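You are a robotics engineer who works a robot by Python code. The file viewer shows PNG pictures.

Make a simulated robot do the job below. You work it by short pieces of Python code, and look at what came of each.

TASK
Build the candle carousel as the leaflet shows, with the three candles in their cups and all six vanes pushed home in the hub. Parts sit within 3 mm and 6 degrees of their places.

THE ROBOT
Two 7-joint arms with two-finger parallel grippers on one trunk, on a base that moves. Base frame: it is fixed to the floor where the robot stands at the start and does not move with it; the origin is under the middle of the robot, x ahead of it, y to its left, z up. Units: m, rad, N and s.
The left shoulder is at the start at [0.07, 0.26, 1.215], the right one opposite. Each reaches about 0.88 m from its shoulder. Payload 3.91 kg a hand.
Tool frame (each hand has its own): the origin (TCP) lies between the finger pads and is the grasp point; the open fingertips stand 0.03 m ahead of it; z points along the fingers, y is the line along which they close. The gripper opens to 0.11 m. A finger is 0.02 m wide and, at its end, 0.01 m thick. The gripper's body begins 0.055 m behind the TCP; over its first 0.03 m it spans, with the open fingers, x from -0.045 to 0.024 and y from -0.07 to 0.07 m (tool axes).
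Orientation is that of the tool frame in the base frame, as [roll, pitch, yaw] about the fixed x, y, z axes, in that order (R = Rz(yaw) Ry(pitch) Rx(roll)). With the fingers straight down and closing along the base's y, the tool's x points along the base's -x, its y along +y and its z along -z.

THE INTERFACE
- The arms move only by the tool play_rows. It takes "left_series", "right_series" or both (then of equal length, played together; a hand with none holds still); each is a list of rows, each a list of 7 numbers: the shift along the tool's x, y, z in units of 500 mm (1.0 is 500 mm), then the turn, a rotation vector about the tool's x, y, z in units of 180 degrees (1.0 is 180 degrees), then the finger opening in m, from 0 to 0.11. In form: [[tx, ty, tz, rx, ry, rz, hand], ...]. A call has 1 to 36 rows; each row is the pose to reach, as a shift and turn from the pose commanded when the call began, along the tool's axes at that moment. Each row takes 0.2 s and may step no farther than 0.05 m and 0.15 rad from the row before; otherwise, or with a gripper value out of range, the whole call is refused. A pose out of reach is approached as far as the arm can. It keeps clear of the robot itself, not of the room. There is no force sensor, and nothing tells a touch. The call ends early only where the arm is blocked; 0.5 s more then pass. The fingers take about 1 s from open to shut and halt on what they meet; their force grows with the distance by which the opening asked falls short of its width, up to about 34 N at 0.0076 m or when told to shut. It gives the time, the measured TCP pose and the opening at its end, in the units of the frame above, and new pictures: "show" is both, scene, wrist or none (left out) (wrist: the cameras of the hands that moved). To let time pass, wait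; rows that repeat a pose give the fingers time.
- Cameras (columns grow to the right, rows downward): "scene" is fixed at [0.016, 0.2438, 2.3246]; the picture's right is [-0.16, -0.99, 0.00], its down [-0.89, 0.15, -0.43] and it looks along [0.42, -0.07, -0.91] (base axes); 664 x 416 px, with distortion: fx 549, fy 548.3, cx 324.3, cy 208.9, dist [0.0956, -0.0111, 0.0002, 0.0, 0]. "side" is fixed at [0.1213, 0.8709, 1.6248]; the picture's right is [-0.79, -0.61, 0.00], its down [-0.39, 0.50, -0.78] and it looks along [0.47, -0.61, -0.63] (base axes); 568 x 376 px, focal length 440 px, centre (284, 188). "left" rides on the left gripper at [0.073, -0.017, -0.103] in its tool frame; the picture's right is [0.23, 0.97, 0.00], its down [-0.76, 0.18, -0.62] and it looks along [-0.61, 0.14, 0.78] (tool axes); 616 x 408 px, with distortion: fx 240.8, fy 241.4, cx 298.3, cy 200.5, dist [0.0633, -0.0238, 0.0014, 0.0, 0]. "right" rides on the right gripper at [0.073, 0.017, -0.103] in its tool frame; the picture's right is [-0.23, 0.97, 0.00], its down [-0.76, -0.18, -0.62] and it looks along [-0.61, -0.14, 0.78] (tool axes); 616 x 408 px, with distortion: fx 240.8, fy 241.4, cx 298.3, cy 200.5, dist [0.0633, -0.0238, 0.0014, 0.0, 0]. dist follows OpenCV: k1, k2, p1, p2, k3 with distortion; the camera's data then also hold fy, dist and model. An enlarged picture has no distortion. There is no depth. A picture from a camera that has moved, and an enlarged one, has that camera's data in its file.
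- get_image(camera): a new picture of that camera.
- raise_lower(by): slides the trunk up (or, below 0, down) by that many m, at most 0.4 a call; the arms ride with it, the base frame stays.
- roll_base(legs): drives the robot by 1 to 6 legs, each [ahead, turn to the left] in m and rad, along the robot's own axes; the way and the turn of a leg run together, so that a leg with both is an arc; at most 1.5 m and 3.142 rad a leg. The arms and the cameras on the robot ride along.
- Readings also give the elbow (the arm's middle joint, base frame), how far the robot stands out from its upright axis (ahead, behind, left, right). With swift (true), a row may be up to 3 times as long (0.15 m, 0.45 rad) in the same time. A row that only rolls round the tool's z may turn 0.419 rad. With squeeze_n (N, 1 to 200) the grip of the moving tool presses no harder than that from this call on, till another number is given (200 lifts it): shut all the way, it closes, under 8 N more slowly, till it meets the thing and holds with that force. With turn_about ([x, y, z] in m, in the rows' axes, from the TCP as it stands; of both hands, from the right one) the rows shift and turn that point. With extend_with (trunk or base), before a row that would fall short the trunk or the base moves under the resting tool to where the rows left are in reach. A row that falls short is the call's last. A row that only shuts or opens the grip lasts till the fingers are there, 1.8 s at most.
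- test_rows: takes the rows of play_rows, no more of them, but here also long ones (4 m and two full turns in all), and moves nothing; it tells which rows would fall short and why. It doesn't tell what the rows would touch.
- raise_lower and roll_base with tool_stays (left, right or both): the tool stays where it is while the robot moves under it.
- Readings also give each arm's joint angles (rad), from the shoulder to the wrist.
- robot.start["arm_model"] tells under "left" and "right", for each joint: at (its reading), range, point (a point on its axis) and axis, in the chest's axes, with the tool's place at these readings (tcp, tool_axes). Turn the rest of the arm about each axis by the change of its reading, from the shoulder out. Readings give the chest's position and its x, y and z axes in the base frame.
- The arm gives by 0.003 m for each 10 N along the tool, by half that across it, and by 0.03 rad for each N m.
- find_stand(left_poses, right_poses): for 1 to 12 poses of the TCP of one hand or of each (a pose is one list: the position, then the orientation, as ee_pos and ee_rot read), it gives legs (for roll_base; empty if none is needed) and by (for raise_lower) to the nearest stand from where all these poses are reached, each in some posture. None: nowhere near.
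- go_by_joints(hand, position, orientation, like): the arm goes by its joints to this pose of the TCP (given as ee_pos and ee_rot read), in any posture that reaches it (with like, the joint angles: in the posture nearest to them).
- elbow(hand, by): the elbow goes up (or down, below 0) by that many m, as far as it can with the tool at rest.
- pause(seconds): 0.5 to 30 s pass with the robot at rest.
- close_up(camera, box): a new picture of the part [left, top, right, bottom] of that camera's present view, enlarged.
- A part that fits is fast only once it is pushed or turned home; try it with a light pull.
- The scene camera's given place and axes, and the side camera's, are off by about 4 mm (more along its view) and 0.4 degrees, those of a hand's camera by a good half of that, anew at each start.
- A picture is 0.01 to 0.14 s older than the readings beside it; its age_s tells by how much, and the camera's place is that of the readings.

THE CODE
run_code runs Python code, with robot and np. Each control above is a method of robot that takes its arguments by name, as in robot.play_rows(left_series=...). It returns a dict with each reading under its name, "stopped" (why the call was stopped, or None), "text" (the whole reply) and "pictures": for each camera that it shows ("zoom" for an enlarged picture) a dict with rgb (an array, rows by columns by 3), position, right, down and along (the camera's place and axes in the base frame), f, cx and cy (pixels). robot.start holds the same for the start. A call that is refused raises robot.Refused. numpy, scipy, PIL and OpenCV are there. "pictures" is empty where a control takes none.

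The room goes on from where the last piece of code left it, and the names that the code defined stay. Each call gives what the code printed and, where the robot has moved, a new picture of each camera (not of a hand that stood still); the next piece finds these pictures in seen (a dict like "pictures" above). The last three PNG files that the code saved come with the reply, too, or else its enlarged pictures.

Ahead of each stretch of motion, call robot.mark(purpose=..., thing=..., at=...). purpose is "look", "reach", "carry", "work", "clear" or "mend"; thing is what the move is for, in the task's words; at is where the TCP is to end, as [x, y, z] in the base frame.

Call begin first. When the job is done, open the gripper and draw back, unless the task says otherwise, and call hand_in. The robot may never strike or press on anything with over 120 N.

Request:
begin()

```text
The code runs in /workdir/runs/start0.
time: 0.0
left_ee_pos: [0.3095, 0.0675, 1.0417]
left_ee_rot: [-3.141, 0.0, 3.141]
left_width: 0.1098
left_joint angles: [1.957, 0.115, -1.564, 2.443, -1.304, 0.283, -2.344]
left_elbow: [0.4193, 0.2726, 1.359]
right_ee_pos: [0.2631, -0.4773, 1.0808]
right_ee_rot: [-3.139, 0.001, -3.14]
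right_width: 0.1101
right_joint angles: [2.072, -0.019, 1.431, 2.489, 1.236, 0.405, 2.135]
right_elbow: [0.4007, -0.2837, 1.4009]
trunk travel left (down, up): [-0.725, 0.215]
robot x, y, heading: [-0.0025, -0.0016, 0.001]
stands out: [0.504, 0.284, 0.343, 0.547]
chest position: [0.0007, -0.0003, 1.2148]
chest axes: [[1.0, 0.0, -0.0002], [0.0, 1.0, 0.0001], [0.0002, -0.0001, 1.0]]
at 0 s; pictures: scene, right, left, side
```

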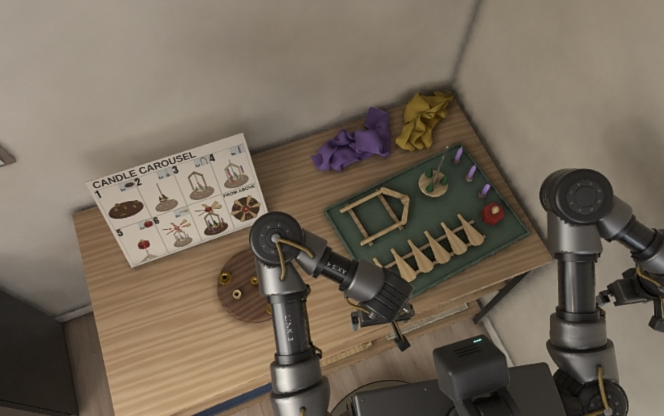

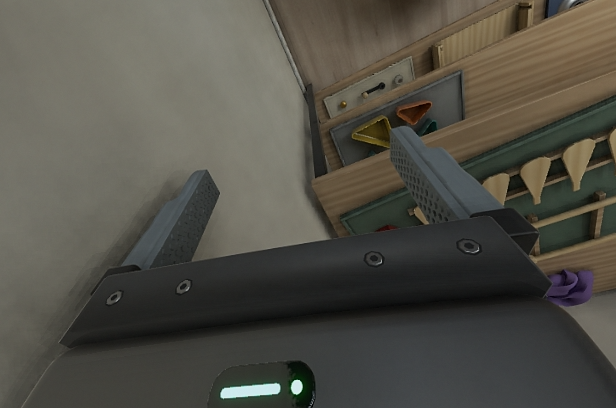

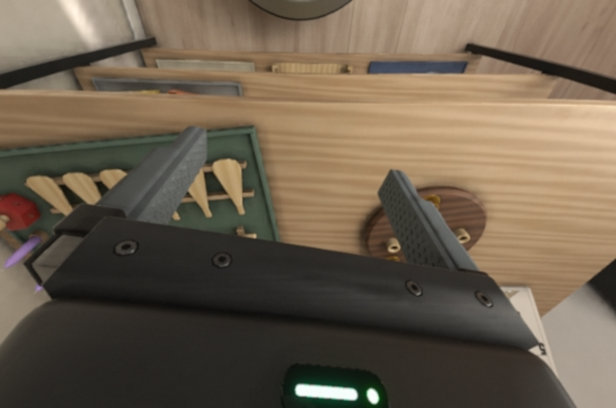

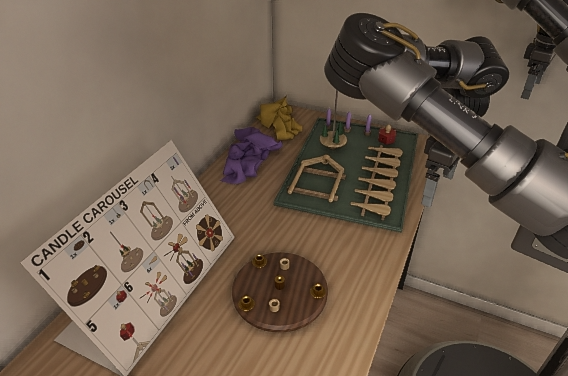

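```python
import json
print(robot.start.keys())
print(robot.start['arm_model'])
from PIL import Image
def save(p,name):
    Image.fromarray(p['rgb']).save(name)
r=robot.close_up(camera='scene',box=[80,125,280,275]); print(r['text']); print({k:v for k,v in r['pictures']['zoom'].items() if k!='rgb'}); save(r['pictures']['zoom'],'a.png')
r=robot.close_up(camera='side',box=[10,130,250,376]); save(r['pictures']['zoom'],'b.png')
r=robot.close_up(camera='scene',box=[315,135,540,305]); save(r['pictures']['zoom'],'c.png')
```

```text
dict_keys(['stopped', 'text', 'time', 'left_ee_pos', 'left_ee_rot', 'left_width', 'left_joint angles', 'left_elbow', 'right_ee_pos', 'right_ee_rot', 'right_width', 'right_joint angles', 'right_elbow', 'trunk travel left (down, up)', 'robot x, y, heading', 'stands out', 'chest position', 'chest axes', 'pictures', 'arm_model'])
{'left': {'at': [1.95582, 0.11467, -1.56347, 2.44311, -1.30289, 0.28187, -2.34363], 'range': [[-1.15192, 2.96706], [-0.40143, 2.56563], [-2.56563, 2.56563], [0.03491, 2.51327], [-1.46608, 1.46608], [-2.00713, 2.00713], [-3.00197, 3.00197]], 'point': [[0.0698, 0.1879, 0.0001], [0.0698, 0.2603, 0.0001], [0.1743, 0.2733, 0.0424], [0.4214, 0.2728, 0.1429], [0.294, 0.0829, 0.0926], [0.309, 0.0674, 0.0181], [0.309, 0.0674, -0.0369]], 'axis': [[0.0, -1.0, 0.0001], [-0.3758, 0.0001, 0.9267], [-0.9206, -0.1145, -0.3733], [0.3766, -0.0075, -0.9264], [-0.6711, 0.6872, -0.2783], [0.7155, 0.6986, -0.0005], [0.0003, 0.0004, 1.0]], 'slides': [False, False, False, False, False, False, False], 'tcp': [0.309, 0.0674, -0.1719], 'tool_axes': [[-1.0, -0.0005, 0.0003], [-0.0005, 1.0, -0.0004], [-0.0003, -0.0004, -1.0]]}, 'right': {'at': [2.07153, -0.01972, 1.43187, 2.48954, 1.23482, 0.40492, 2.13524], 'range': [[-1.15192, 2.96706], [-0.40143, 2.56563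], [-2.56563, 2.56563], [0.03491, 2.51327], [-1.46608, 1.46608], [-2.00713, 2.00713], [-3.00197, 3.00197]], 'point': [[0.0698, -0.1877, 0.0001], [0.0698, -0.26, 0.0001], [0.1694, -0.2578, 0.0546], [0.4001, -0.2833, 0.1858], [0.2467, -0.4504, 0.128], [0.2631, -0.4763, 0.0568], [0.2631, -0.4764, 0.0018]], 'axis': [[0.0, -1.0, 0.0001], [0.4801, -0.0001, -0.8772], [0.877, 0.0197, 0.48], [0.4779, -0.1385, -0.8674], [0.493, -0.775, 0.3953], [0.8439, 0.5365, -0.0007], [0.0002, -0.0017, -1.0]], 'slides': [False, False, False, False, False, False, False], 'tcp': [0.2632, -0.4766, -0.1332], 'tool_axes': [[-1.0, -0.0019, -0.0002], [-0.0019, 1.0, -0.0017], [0.0002, -0.0017, -1.0]]}}
2.77 times; it has an f, cx and cy of its own
{'position': array([0.016 , 0.2438, 2.3246]), 'right': array([-0.1634, -0.9866,  0.    ]), 'down': array([-0.8928,  0.1479, -0.4254]), 'along': array([ 0.4197, -0.0695, -0.905 ]), 'f': 1521.1, 'cx': 725.7, 'cy': 232.0, 'age_s': 0.085}
at 0 s; pictures: a.png, b.png, c.png
```

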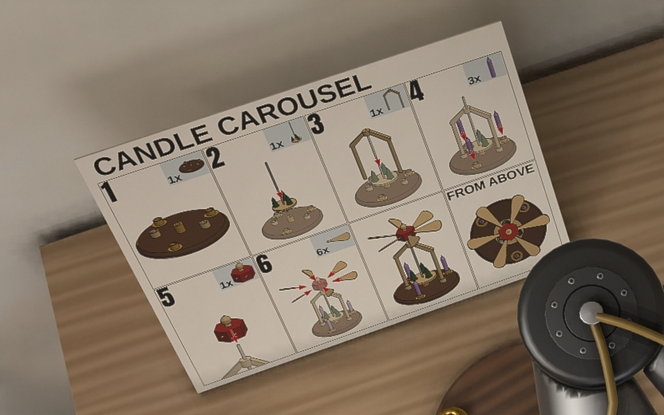

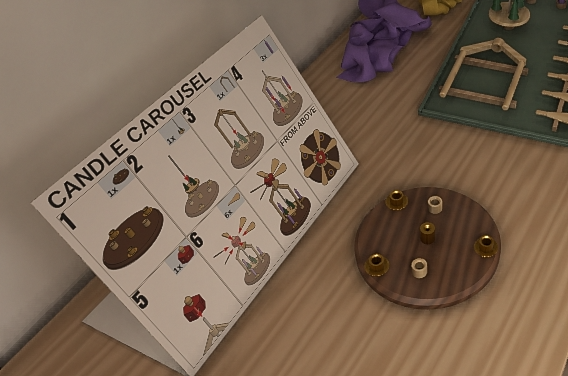

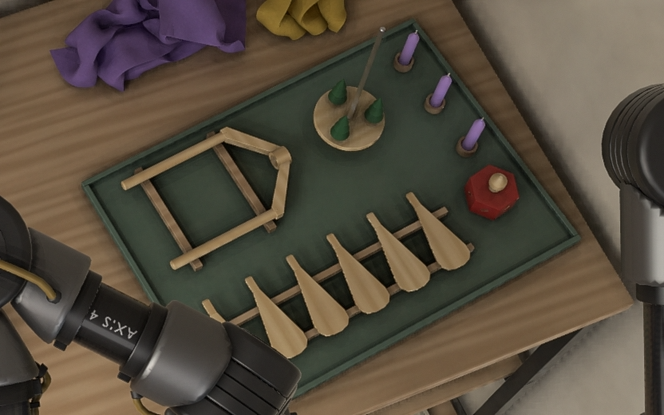

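```python
def zoom(cam,box,name=None,scale=1):
    r=robot.close_up(camera=cam,box=box); p=r['pictures']['zoom']
    if name:
        im=Image.fromarray(p['rgb'])
        if scale!=1: im=im.resize((int(im.width*scale),int(im.height*scale)),Image.LANCZOS)
        im.save(name)
    return p
zoom('scene',[95,160,195,230],'a.png',1.6)
zoom('scene',[170,140,270,210],'b.png',1.6)
zoom('scene',[120,200,220,270],'c.png',1.6)
```

```text
at 0 s; pictures: a.png, b.png, c.png
```

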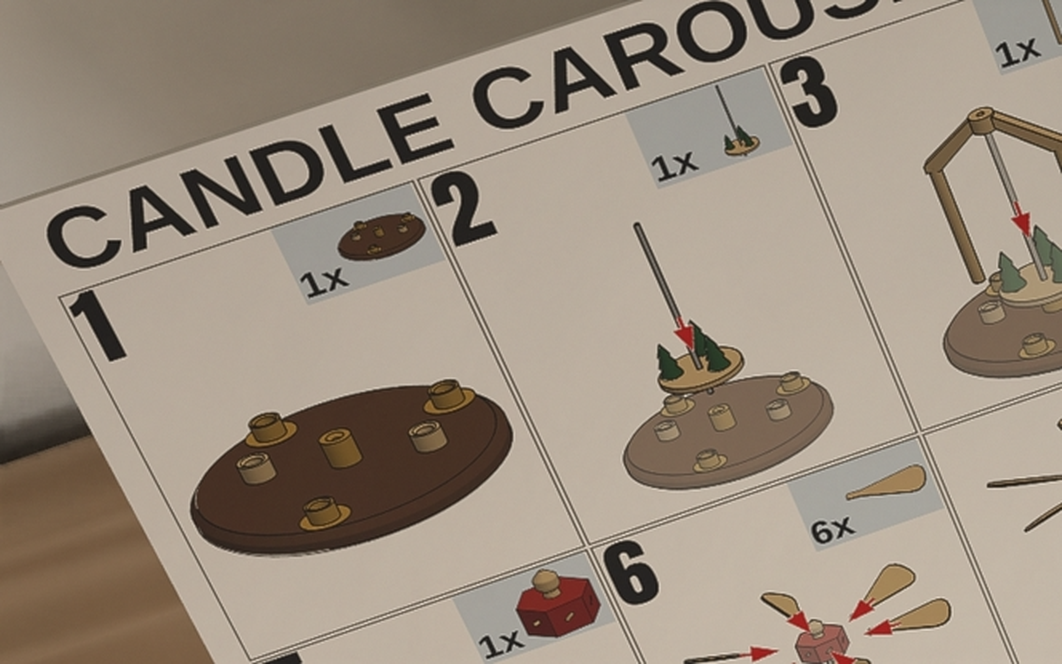

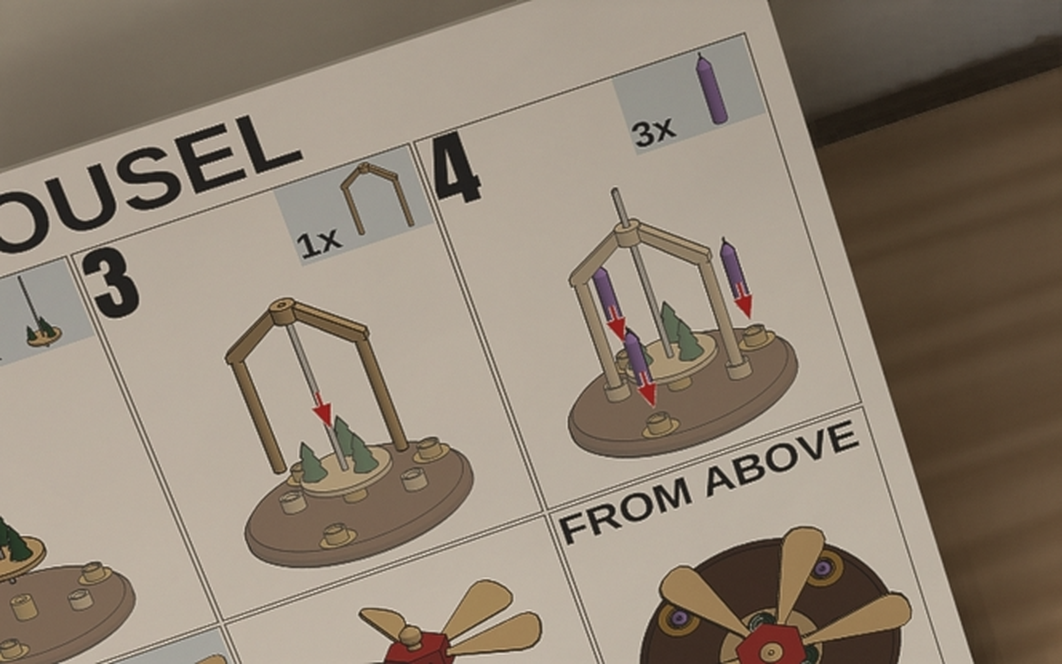

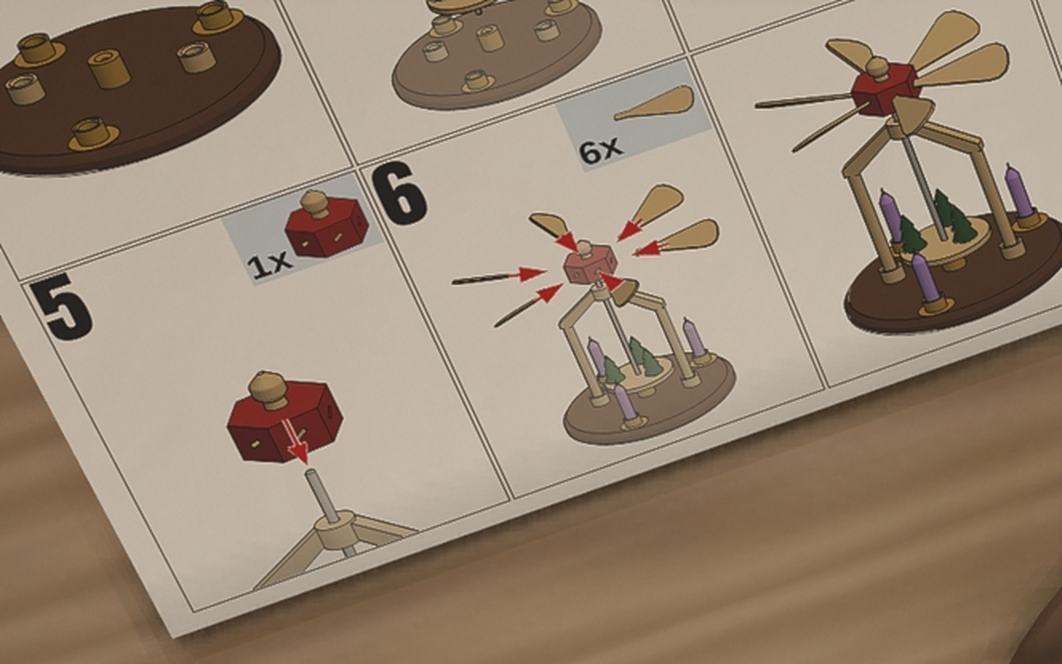

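```python
zoom('scene',[180,180,270,240],'a.png',1.6)
zoom('side',[140,205,235,290],'b.png',1.8)
zoom('side',[100,250,190,350],'c.png',1.8)
```

```text
at 0 s; pictures: a.png, b.png, c.png
```

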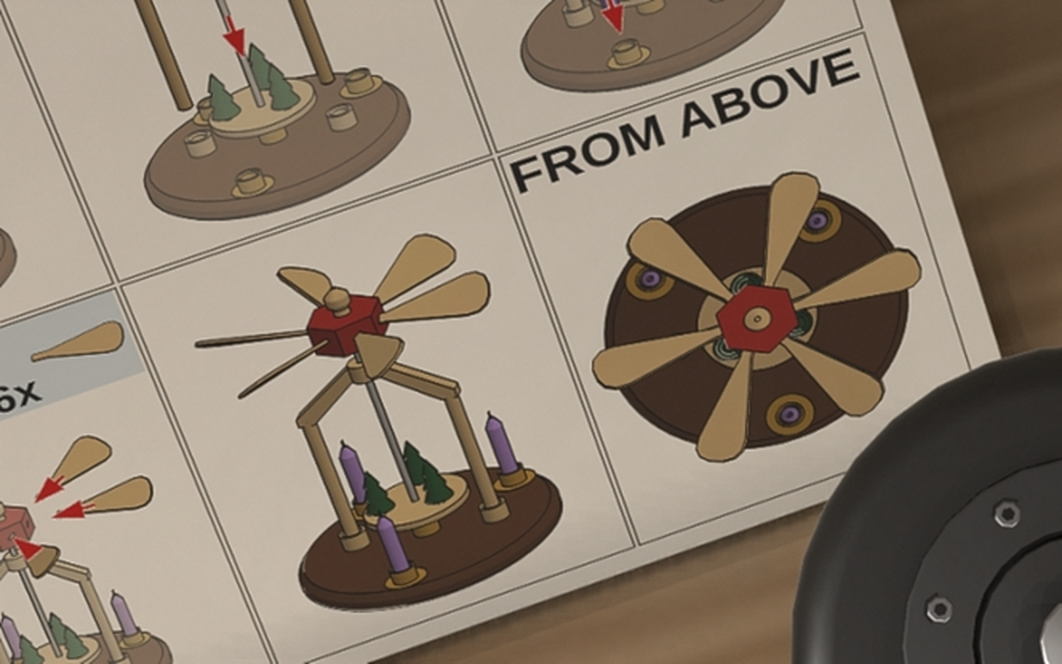

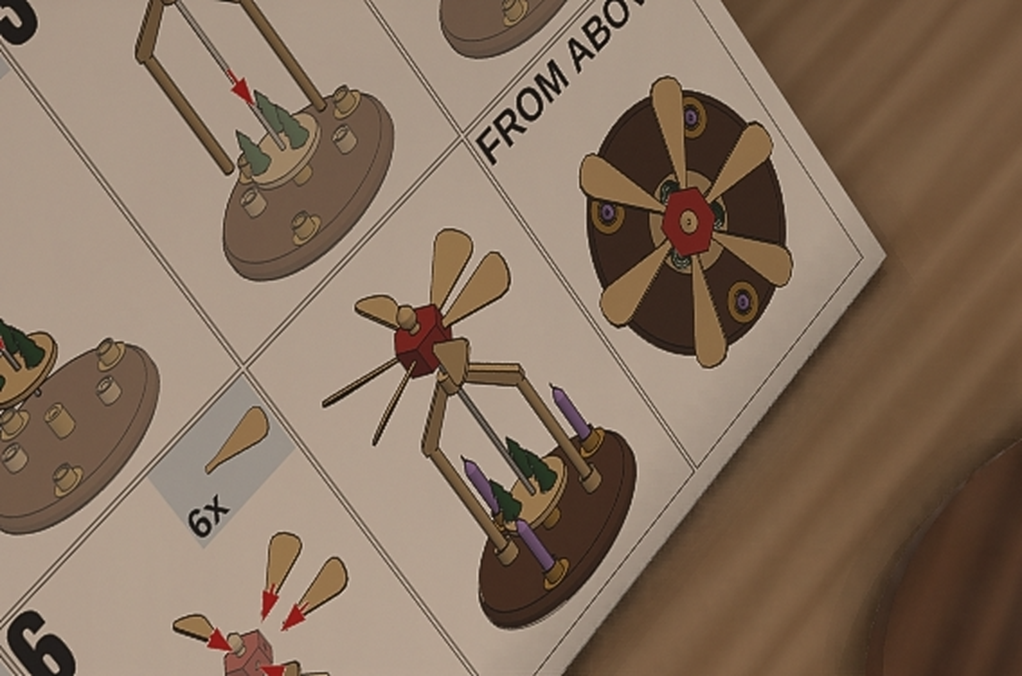

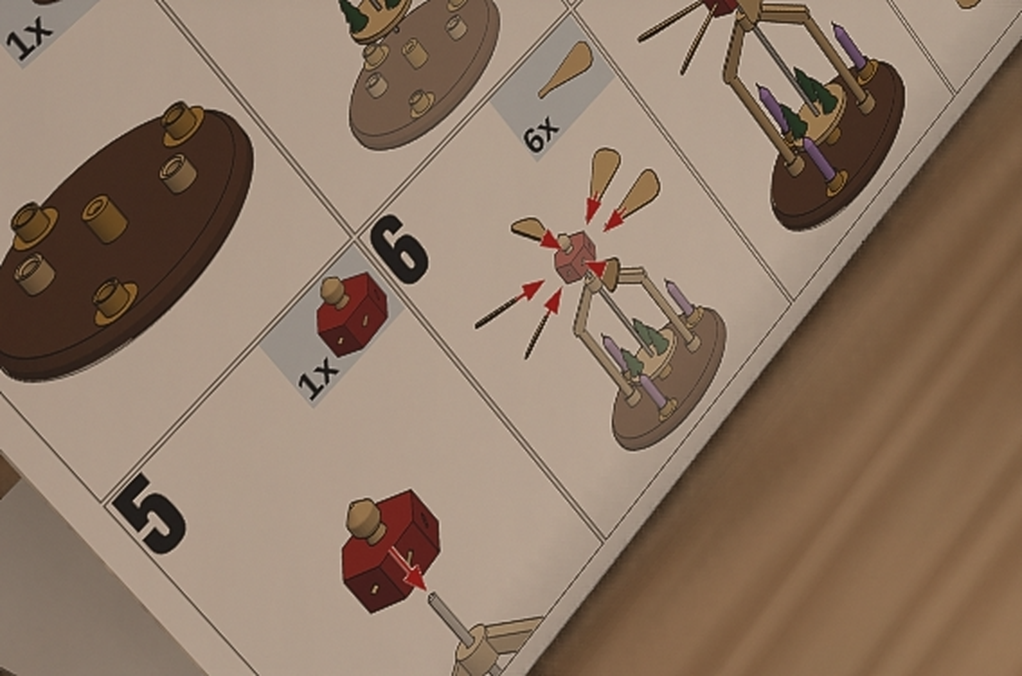

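```python
Z={}
Z['s_base']=zoom('scene',[205,240,305,330],'a.png',1.6)
Z['d_base']=zoom('side',[225,240,335,340],'b.png',1.8)
Z['d_tray']=zoom('side',[270,90,420,240],'c.png',1.8)
for k in Z: print(k,{a:b for a,b in Z[k].items() if a!='rgb'},Z[k]['rgb'].shape)
```

```text
s_base {'position': array([0.016 , 0.2438, 2.3246]), 'right': array([-0.1634, -0.9866,  0.    ]), 'down': array([-0.8928,  0.1479, -0.4254]), 'along': array([ 0.4197, -0.0695, -0.905 ]), 'f': 2540.6, 'cx': 651.1, 'cy': -143.6, 'age_s': 0.085} (415, 664, 3)
d_base {'position': array([0.1213, 0.8709, 1.6248]), 'right': array([-0.7911, -0.6117,  0.    ]), 'down': array([-0.3859,  0.4991, -0.7759]), 'along': array([ 0.4746, -0.6138, -0.6309]), 'f': 1653.8, 'cx': 299.0, 'cy': -195.5, 'age_s': 0.104} (376, 568, 3)
d_tray {'position': array([0.1213, 0.8709, 1.6248]), 'right': array([-0.7911, -0.6117,  0.    ]), 'down': array([-0.3859,  0.4991, -0.7759]), 'along': array([ 0.4746, -0.6138, -0.6309]), 'f': 1102.6, 'cx': 131.1, 'cy': 245.7, 'age_s': 0.104} (376, 568, 3)
at 0 s; pictures: a.png, b.png, c.png
```

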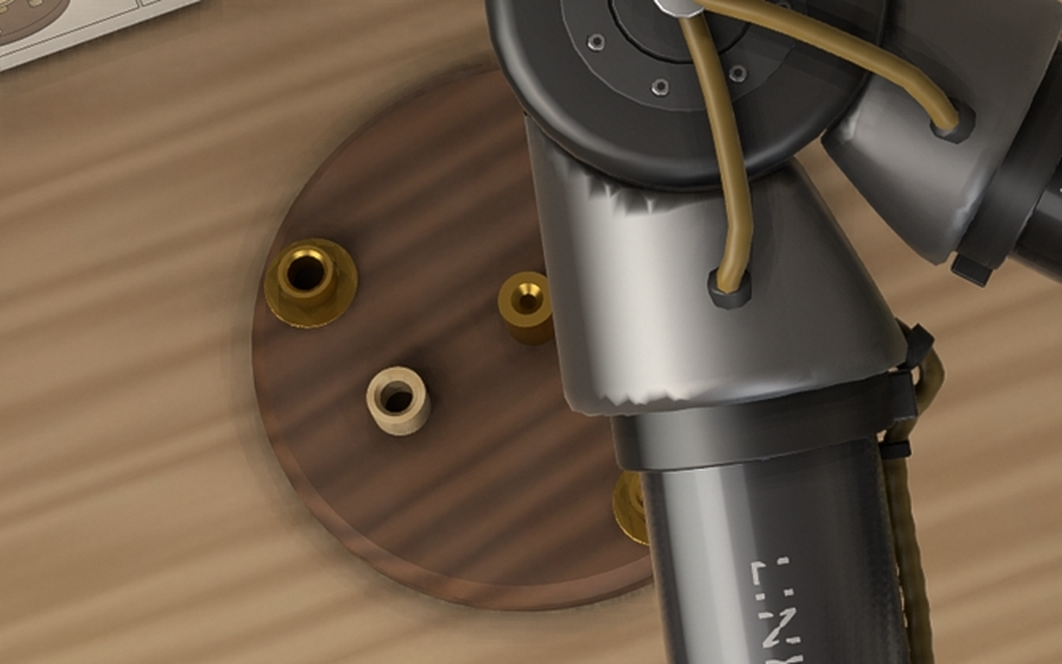

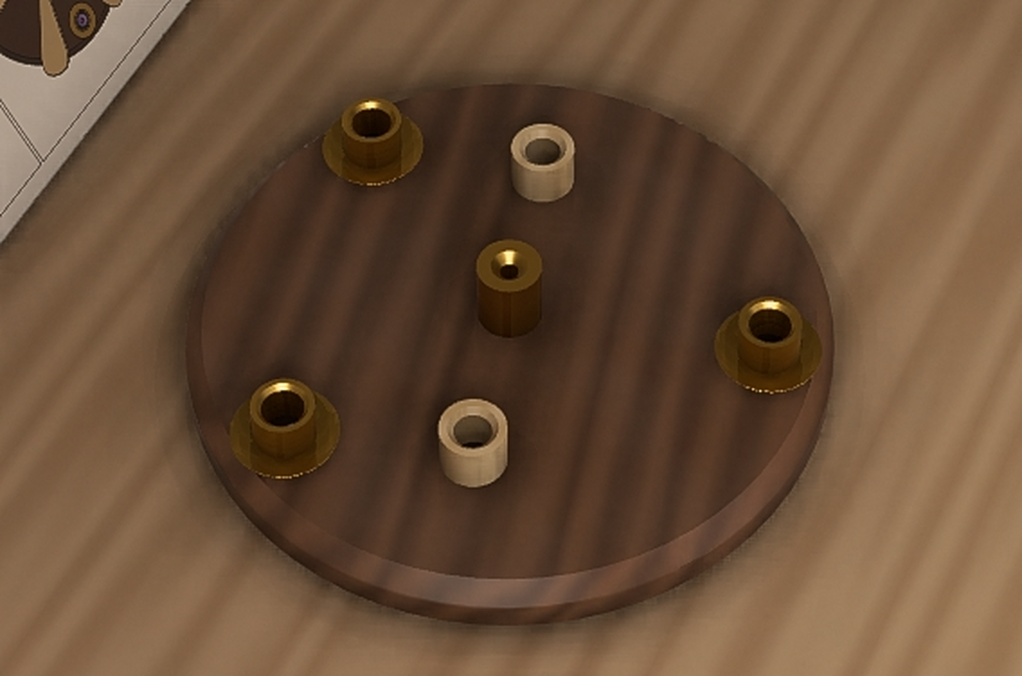

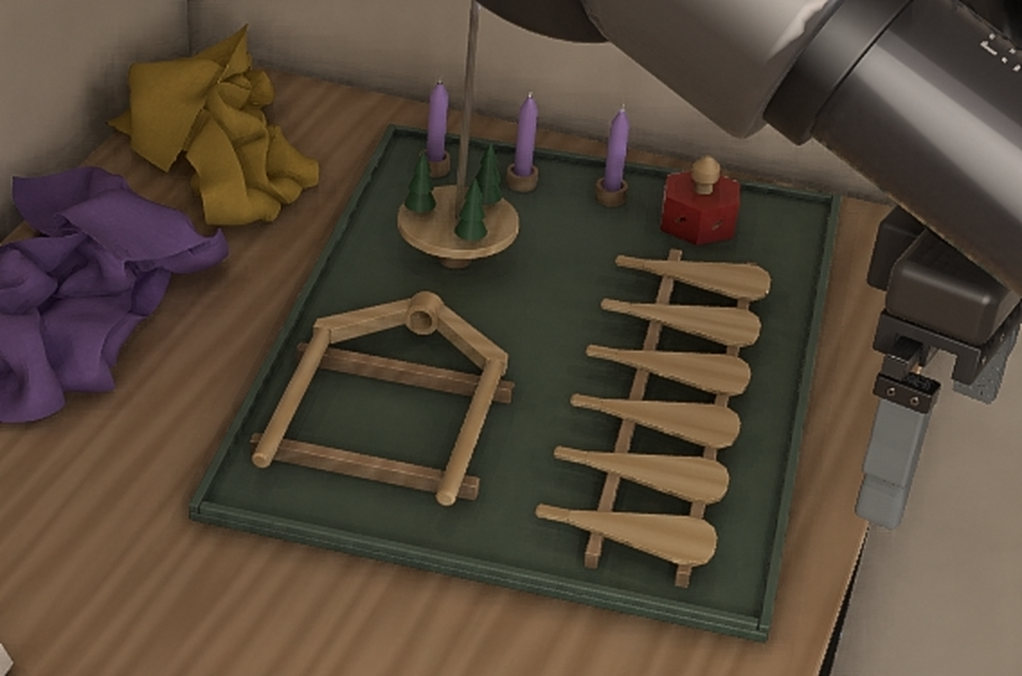

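```python
Z['s_hub']=zoom('scene',[410,140,520,235],'a.png',1.6)
Z['d_hub']=zoom('side',[310,85,405,155],'b.png',1.8)
Z['d_van']=zoom('side',[330,140,425,225],'c.png',1.8)
for k in Z: print(k,{a:b for a,b in Z[k].items() if a!='rgb'},Z[k]['rgb'].shape)
```

```text
s_base {'position': array([0.016 , 0.2438, 2.3246]), 'right': array([-0.1634, -0.9866,  0.    ]), 'down': array([-0.8928,  0.1479, -0.4254]), 'along': array([ 0.4197, -0.0695, -0.905 ]), 'f': 2540.6, 'cx': 651.1, 'cy': -143.6, 'age_s': 0.085} (415, 664, 3)
d_base {'position': array([0.1213, 0.8709, 1.6248]), 'right': array([-0.7911, -0.6117,  0.    ]), 'down': array([-0.3859,  0.4991, -0.7759]), 'along': array([ 0.4746, -0.6138, -0.6309]), 'f': 1653.8, 'cx': 299.0, 'cy': -195.5, 'age_s': 0.104} (376, 568, 3)
d_tray {'position': array([0.1213, 0.8709, 1.6248]), 'right': array([-0.7911, -0.6117,  0.    ]), 'down': array([-0.3859,  0.4991, -0.7759]), 'along': array([ 0.4746, -0.6138, -0.6309]), 'f': 1102.6, 'cx': 131.1, 'cy': 245.7, 'age_s': 0.104} (376, 568, 3)
s_hub {'position': array([0.016 , 0.2438, 2.3246]), 'right': array([-0.1634, -0.9866,  0.    ]), 'down': array([-0.8928,  0.1479, -0.4254]), 'along': array([ 0.4197, -0.0695, -0.905 ]), 'f': 2403.5, 'cx': -278.4, 'cy': 300.9, 'age_s': 0.085} (415, 664, 3)
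d_hub {'position': array([0.1213, 0.8709, 1.6248]), 'right': array([-0.7911, -0.6117,  0.    ]), 'down': array([-0.3859,  0.4991, -0.7759]), 'along': array([ 0.4746, -0.6138, -0.6309]), 'f': 2362.6, 'cx': -110.8, 'cy': 553.3, 'age_s': 0.104} (376, 568, 3)
d_van {'position': array([0.1213, 0.8709, 1.6248]), 'right': array([-0.7911, -0.6117,  0.    ]), 'down': array([-0.3859,  0.4991, -0.7759]), 'along': array([ 0.4746, -0.6138, -0.6309]), 'f': 1945.7, 'cx': -129.6, 'cy': 212.3, 'age_s': 0.104} (376, 568, 3)
at 0 s; pictures: a.png, b.png, c.png
```

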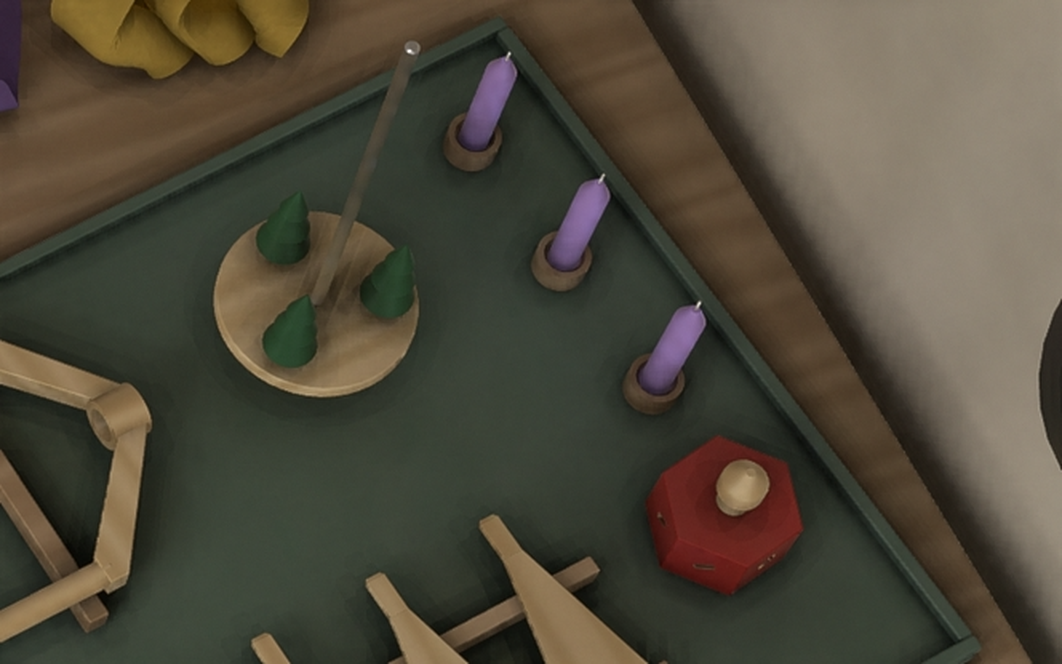

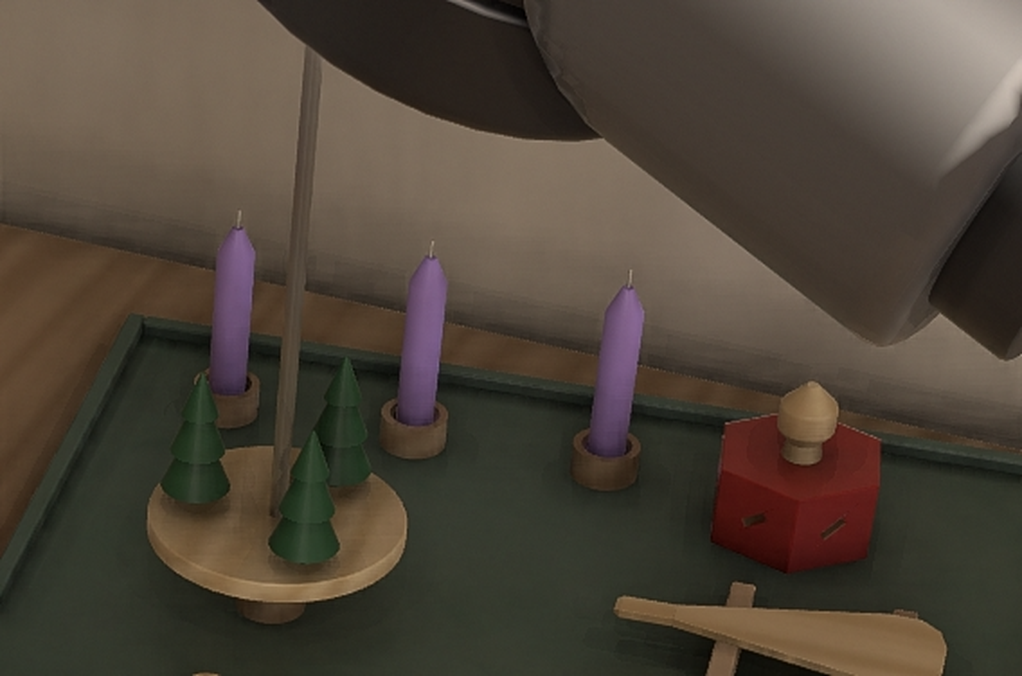

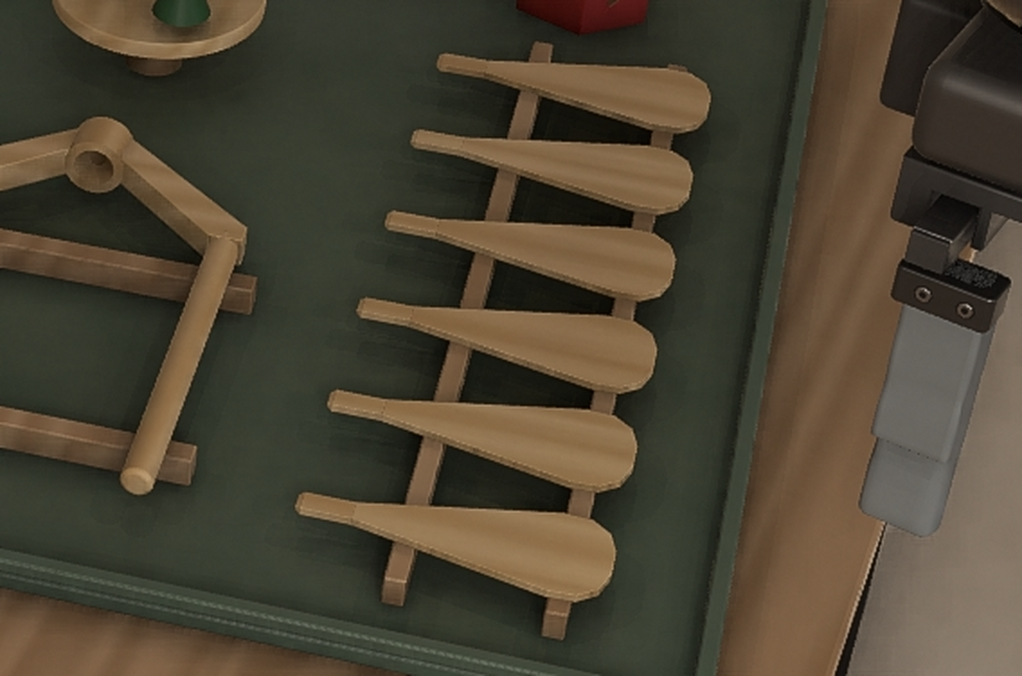

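```python
import cv2
from scipy.spatial.transform import Rotation as Rot
from scipy.optimize import least_squares
np.set_printoptions(precision=4,suppress=True,linewidth=160)
def ray(p,uv,s=1.0):
    # uv in displayed px of a picture scaled by s (pixel-edge coords)
    u=(uv[0]+0.5)/s-0.5; v=(uv[1]+0.5)/s-0.5
    x=(u-p['cx'])/p['f']; y=(v-p['cy'])/p.get('fy',p['f'])
    if 'dist' in p and p['dist'] is not None:
        K=np.array([[p['f'],0,p['cx']],[0,p.get('fy',p['f']),p['cy']],[0,0,1.]])
        x,y=cv2.undistortPoints(np.array([[[u,v]]],float),K,np.array(p['dist'],float))[0,0]
    d=np.array(p['right'])*x+np.array(p['down'])*y+np.array(p['along'])
    return np.array(p['position'],float),d/np.linalg.norm(d)
def tri(*rays):
    A=np.zeros((3,3));b=np.zeros(3)
    for o,d in rays:
        M=np.eye(3)-np.outer(d,d);A+=M;b+=M@o
    X=np.linalg.solve(A,b)
    return X,[float(np.linalg.norm(np.cross(X-o,d))) for o,d in rays]
def onz(r,z):
    o,d=r; return o+d*(z-o[2])/d[2]
def T(name,*rays):
    X,e=tri(*rays); print(name,X,np.round(np.array(e)*1000,1)); return X
print({k:v for k,v in robot.start['pictures']['scene'].items() if k!='rgb'})
print({k:v for k,v in robot.start['pictures']['left'].items() if k!='rgb'})
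T('bearing',ray(Z['s_base'],(527,296),1.6),ray(Z['d_base'],(509,264),1.8))
T('sockL',ray(Z['s_base'],(396,396),1.6),ray(Z['d_base'],(473,425),1.8))
T('cupA',ray(Z['s_base'],(305,268),1.6),ray(Z['d_base'],(282,403),1.8))
T('candle1',ray(Z['s_hub'],(507,57),1.6),ray(Z['d_hub'],(238,227),1.8))
T('candle2',ray(Z['s_hub'],(600,181),1.6),ray(Z['d_hub'],(431,257),1.8))
T('candle3',ray(Z['s_hub'],(697,308),1.6),ray(Z['d_hub'],(630,287),1.8))
T('knob',ray(Z['s_hub'],(747,477),1.6),ray(Z['d_hub'],(812,382),1.8))
T('shaftfoot',ray(Z['s_hub'],(318,300),1.6),ray(Z['d_hub'],(279,512),1.8))
T('traycorner',ray(Z['s_hub'],(500,22),1.6),ray(Z['d_hub'],(131,316),1.8))
T('vane tip',ray(Z['s_hub'],(488,519),1.6),ray(Z['d_van'],(440,60),1.8))
T('arch bore',ray(Z['s_hub'],(104,425),1.6),ray(Z['d_van'],(94,166),1.8))
```

```text
{'position': array([0.016 , 0.2438, 2.3246]), 'right': array([-0.1634, -0.9866,  0.    ]), 'down': array([-0.8928,  0.1479, -0.4254]), 'along': array([ 0.4197, -0.0695, -0.905 ]), 'f': 549.0, 'cx': 324.3, 'cy': 208.9, 'fy': 548.3, 'dist': array([ 0.0956, -0.0111,  0.0002,  0.    ,  0.    ]), 'model': 'radial', 'age_s': 0.085}
{'position': array([0.2368, 0.049 , 1.1464]), 'right': array([-0.2288,  0.9734,  0.0006]), 'down': array([0.762 , 0.1787, 0.6225]), 'along': array([ 0.6059,  0.143 , -0.7826]), 'f': 240.8, 'cx': 298.3, 'cy': 200.5, 'fy': 241.4, 'dist': array([ 0.0633, -0.0238,  0.0014,  0.    ,  0.    ]), 'model': 'radial', 'age_s': 0.031}
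bearing [0.5259 0.3609 0.8249] [2.2 2.2]
sockL [0.4975 0.4154 0.8175] [2.7 2.7]
cupA [0.5545 0.4455 0.815 ] [2. 2.]
candle1 [ 0.8343 -0.3176  0.8638] [4.4 4.4]
candle2 [ 0.7665 -0.3406  0.8644] [4.6 4.6]
candle3 [ 0.6988 -0.364   0.8653] [4.5 4.5]
knob [ 0.6253 -0.3677  0.8508] [5.8 5.8]
shaftfoot [ 0.7483 -0.2166  0.8261] [4.7 4.7]
traycorner [ 0.8957 -0.3473  0.7907] [5.9 5.9]
vane tip [ 0.6426 -0.2705  0.8025] [4.5 4.5]
arch bore [ 0.713  -0.1148  0.8054] [4.5 4.5]
at 0 s; pictures: none, as the robot has not moved
```

```python
Z['l_a']=zoom('left',[0,110,290,300],'a.png',1.8)
Z['l_b']=zoom('left',[340,150,510,280],'b.png',1.8)
Z['r_a']=zoom('right',[300,90,616,300],'c.png',1.8)
for k in ['l_a','l_b','r_a']: print(k,{a:b for a,b in Z[k].items() if a!='rgb'},Z[k]['rgb'].shape)
S0=robot.start['pictures']
for nm,uv in dict(tl=(73,210),tr=(452,84),br=(552,262),bl=(113,414),fr2=(400,327),fr3=(200,408)).items():
    print(nm,onz(ray(S0['scene'],uv),0.78))
for nm,uv in dict(t1=(324,210),t2=(458,144),t3=(529,235),t4=(415,296)).items():
    print(nm,onz(ray(S0['scene'],uv),0.79))
for nm,uv in dict(leafL=(132,267),leafR=(275,217)).items():
    print(nm,onz(ray(S0['scene'],uv),0.78))
T('leaf top L',ray(S0['scene'],(82,168)),ray(S0['side'],(21,263)))
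T('leaf top R',ray(S0['scene'],(243,133)),ray(S0['side'],(172,140)))
for nm,uv in dict(e1=(0,91),e2=(300,97),e3=(610,102),sh1=(80,68),sh2=(540,75)).items():
    print(nm,onz(ray(S0['left'],uv),0.78))
```

```text
l_a {'position': array([0.2368, 0.049 , 1.1464]), 'right': array([-0.2288,  0.9734,  0.0006]), 'down': array([0.762 , 0.1787, 0.6225]), 'along': array([ 0.6059,  0.143 , -0.7826]), 'f': 526.6, 'cx': 630.6, 'cy': 196.0, 'age_s': 0.031} (411, 616, 3)
l_b {'position': array([0.2368, 0.049 , 1.1464]), 'right': array([-0.2288,  0.9734,  0.0006]), 'down': array([0.762 , 0.1787, 0.6225]), 'along': array([ 0.6059,  0.143 , -0.7826]), 'f': 768.2, 'cx': -84.6, 'cy': 159.9, 'age_s': 0.031} (411, 616, 3)
r_a {'position': array([ 0.1906, -0.4603,  1.1846]), 'right': array([ 0.2262,  0.9741, -0.0023]), 'down': array([ 0.7628, -0.1756,  0.6224]), 'along': array([ 0.6058, -0.1426, -0.7827]), 'f': 477.2, 'cx': 2.1, 'cy': 216.1, 'age_s': 0.045} (411, 616, 3)
tl [0.8539 0.8816 0.78  ]
tr [ 1.13   -0.3865  0.78  ]
br [ 0.4538 -0.5044  0.78  ]
bl [0.2424 0.7606 0.78  ]
fr2 [ 0.3358 -0.0245  0.78  ]
fr3 [0.2166 0.5405 0.78  ]
t1 [0.7241 0.1275 0.79  ]
t2 [ 0.8868 -0.3405  0.79  ]
t3 [ 0.543  -0.4625  0.79  ]
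t4 [ 0.4133 -0.085   0.79  ]
leafL [0.6387 0.7112 0.78  ]
leafR [0.7299 0.2797 0.78  ]
leaf top L [0.8273 0.7488 1.0288] [13.3 13.3]
leaf top R [0.8751 0.3295 1.0477] [3.5 3.5]
e1 [ 0.4256 -0.3311  0.78  ]
e2 [0.3349 0.0748 0.78  ]
e3 [0.2436 0.5076 0.78  ]
sh1 [ 0.3691 -0.2148  0.78  ]
sh2 [0.2378 0.3814 0.78  ]
at 0 s; pictures: a.png, b.png, c.png
```

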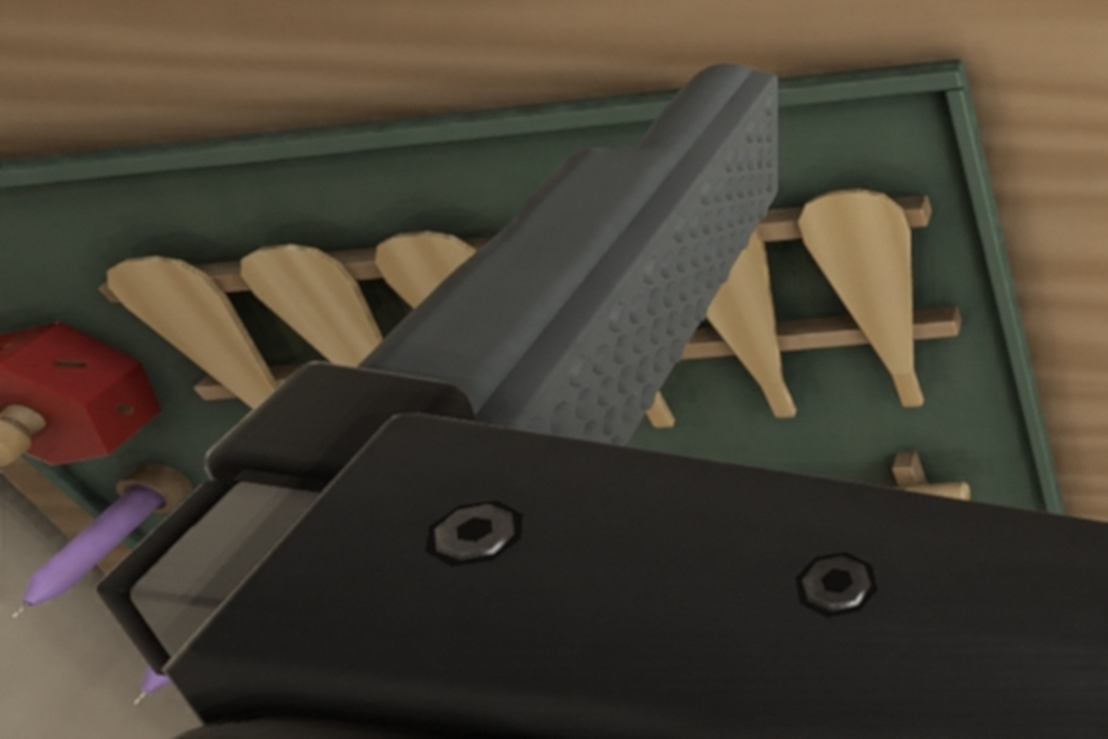

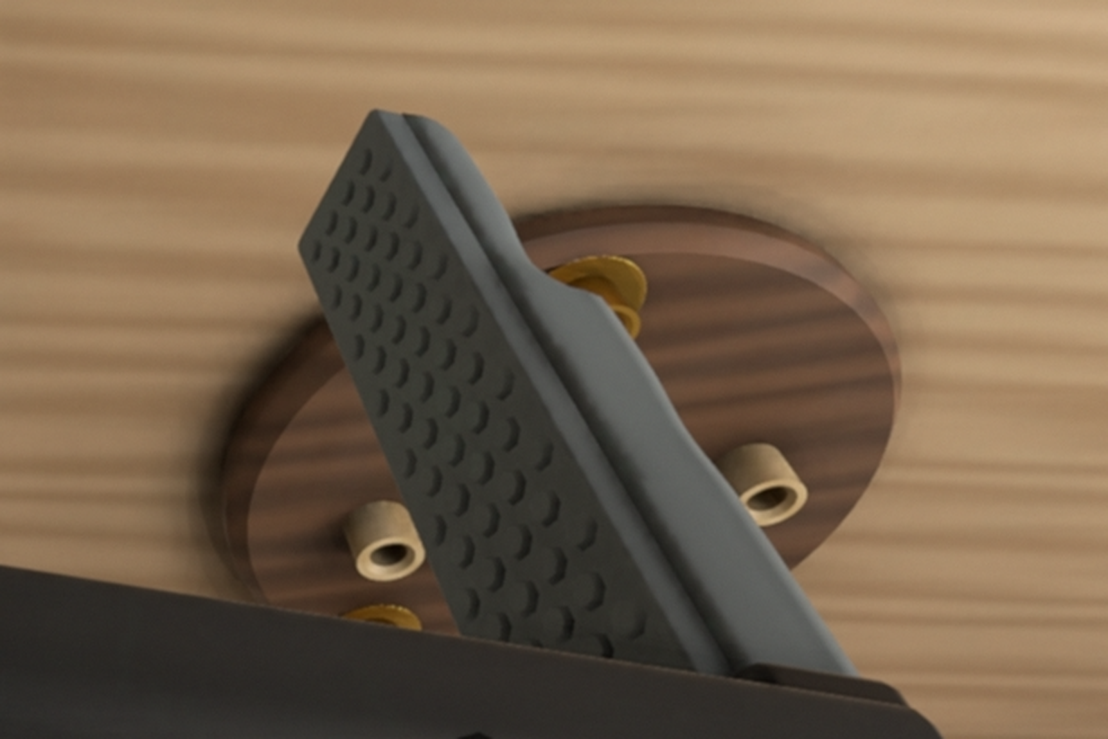

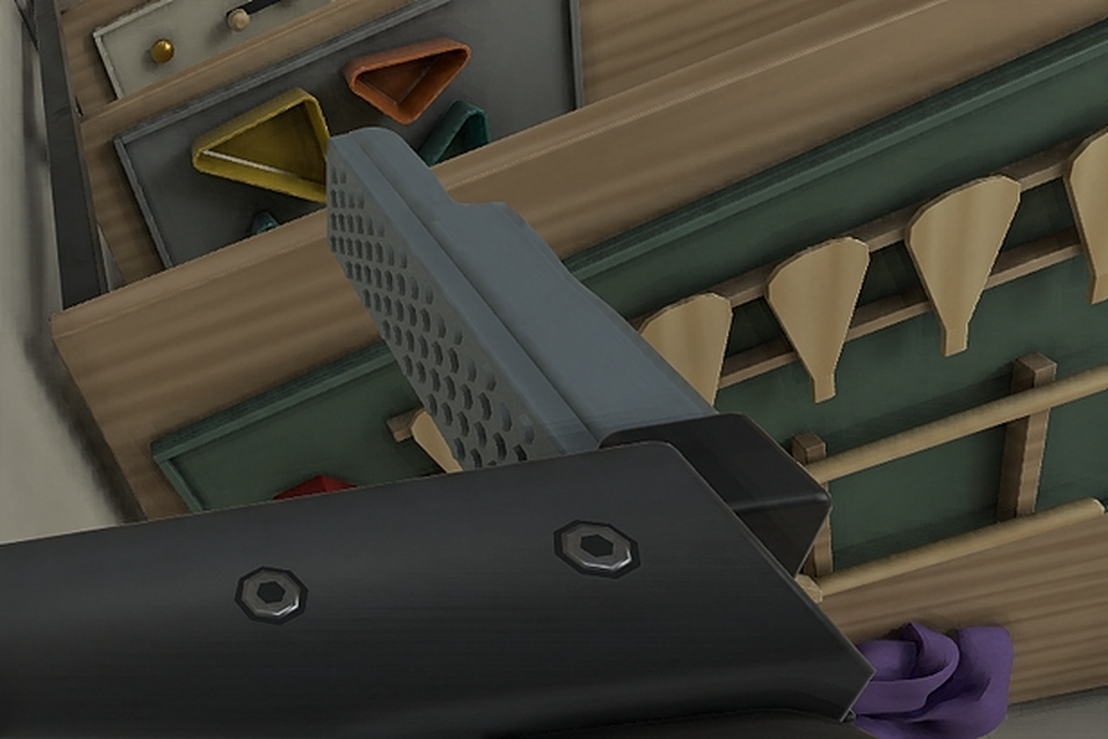

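```python
def proj(p,X,s=1.0):
    X=np.atleast_2d(X)-np.array(p['position'])
    x=X@np.array(p['right']);y=X@np.array(p['down']);z=X@np.array(p['along'])
    x=x/z;y=y/z
    if p.get('dist') is not None:
        k1,k2,p1,p2,k3=p['dist'];r2=x*x+y*y;g=1+k1*r2+k2*r2*r2
        x,y=x*g+2*p1*x*y+p2*(r2+2*x*x),y*g+p1*(r2+2*y*y)+2*p2*x*y
    u=x*p['f']+p['cx'];v=y*p.get('fy',p['f'])+p['cy']
    return np.stack([(u+.5)*s-.5,(v+.5)*s-.5],1)
def pose(r,h):
    return np.array(r[h+'_ee_pos'],float),Rot.from_euler('xyz',r[h+'_ee_rot']).as_matrix()
st=robot.start
print(st['left_ee_pos'],st['left_ee_rot'],st['right_ee_rot'])
for h,ks in (('left',['l_a','l_b']),('right',['r_a'])):
    P,R=pose(st,h)
    p=Z[ks[0]]
    print(h,R.T@(p['position']-P),R.T@p['right'],R.T@p['down'],R.T@p['along'])
    for k in ks:
        print(k,proj(Z[k],[P+R@np.array([sx*.01,sy*.055,.03]) for sy in(-1,1) for sx in (-1,1)],1.8).round(1).tolist())
Z['s1']=zoom('scene',[365,215,476,285],'a.png',1.6)
Z['s2']=zoom('scene',[320,175,431,245],'b.png',1.6)
Z['d2']=zoom('side',[268,148,363,211],'c.png',1.8)
```

```text
[0.3095, 0.0675, 1.0417] [-3.141, 0.0, 3.141] [-3.139, 0.001, -3.14]
left [ 0.0727 -0.0186 -0.1047] [ 0.2294  0.9733 -0.0012] [-0.7619  0.1788 -0.6226] [-0.6058  0.1438  0.7825]
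l_a [[791.4, 180.6], [792.7, 60.9], [1435.2, 309.3], [1487.0, 212.0]]
l_b [[-653.9, 36.4], [-652.0, -138.2], [285.3, 224.1], [360.9, 82.2]]
right [ 0.0724  0.0168 -0.1039] [-0.2277  0.9737  0.    ] [-0.7631 -0.1784 -0.6212] [-0.6048 -0.1415  0.7837]
r_a [[-262.5, 350.3], [-309.2, 261.4], [325.7, 233.3], [325.6, 124.1]]
at 0 s; pictures: a.png, b.png, c.png
```

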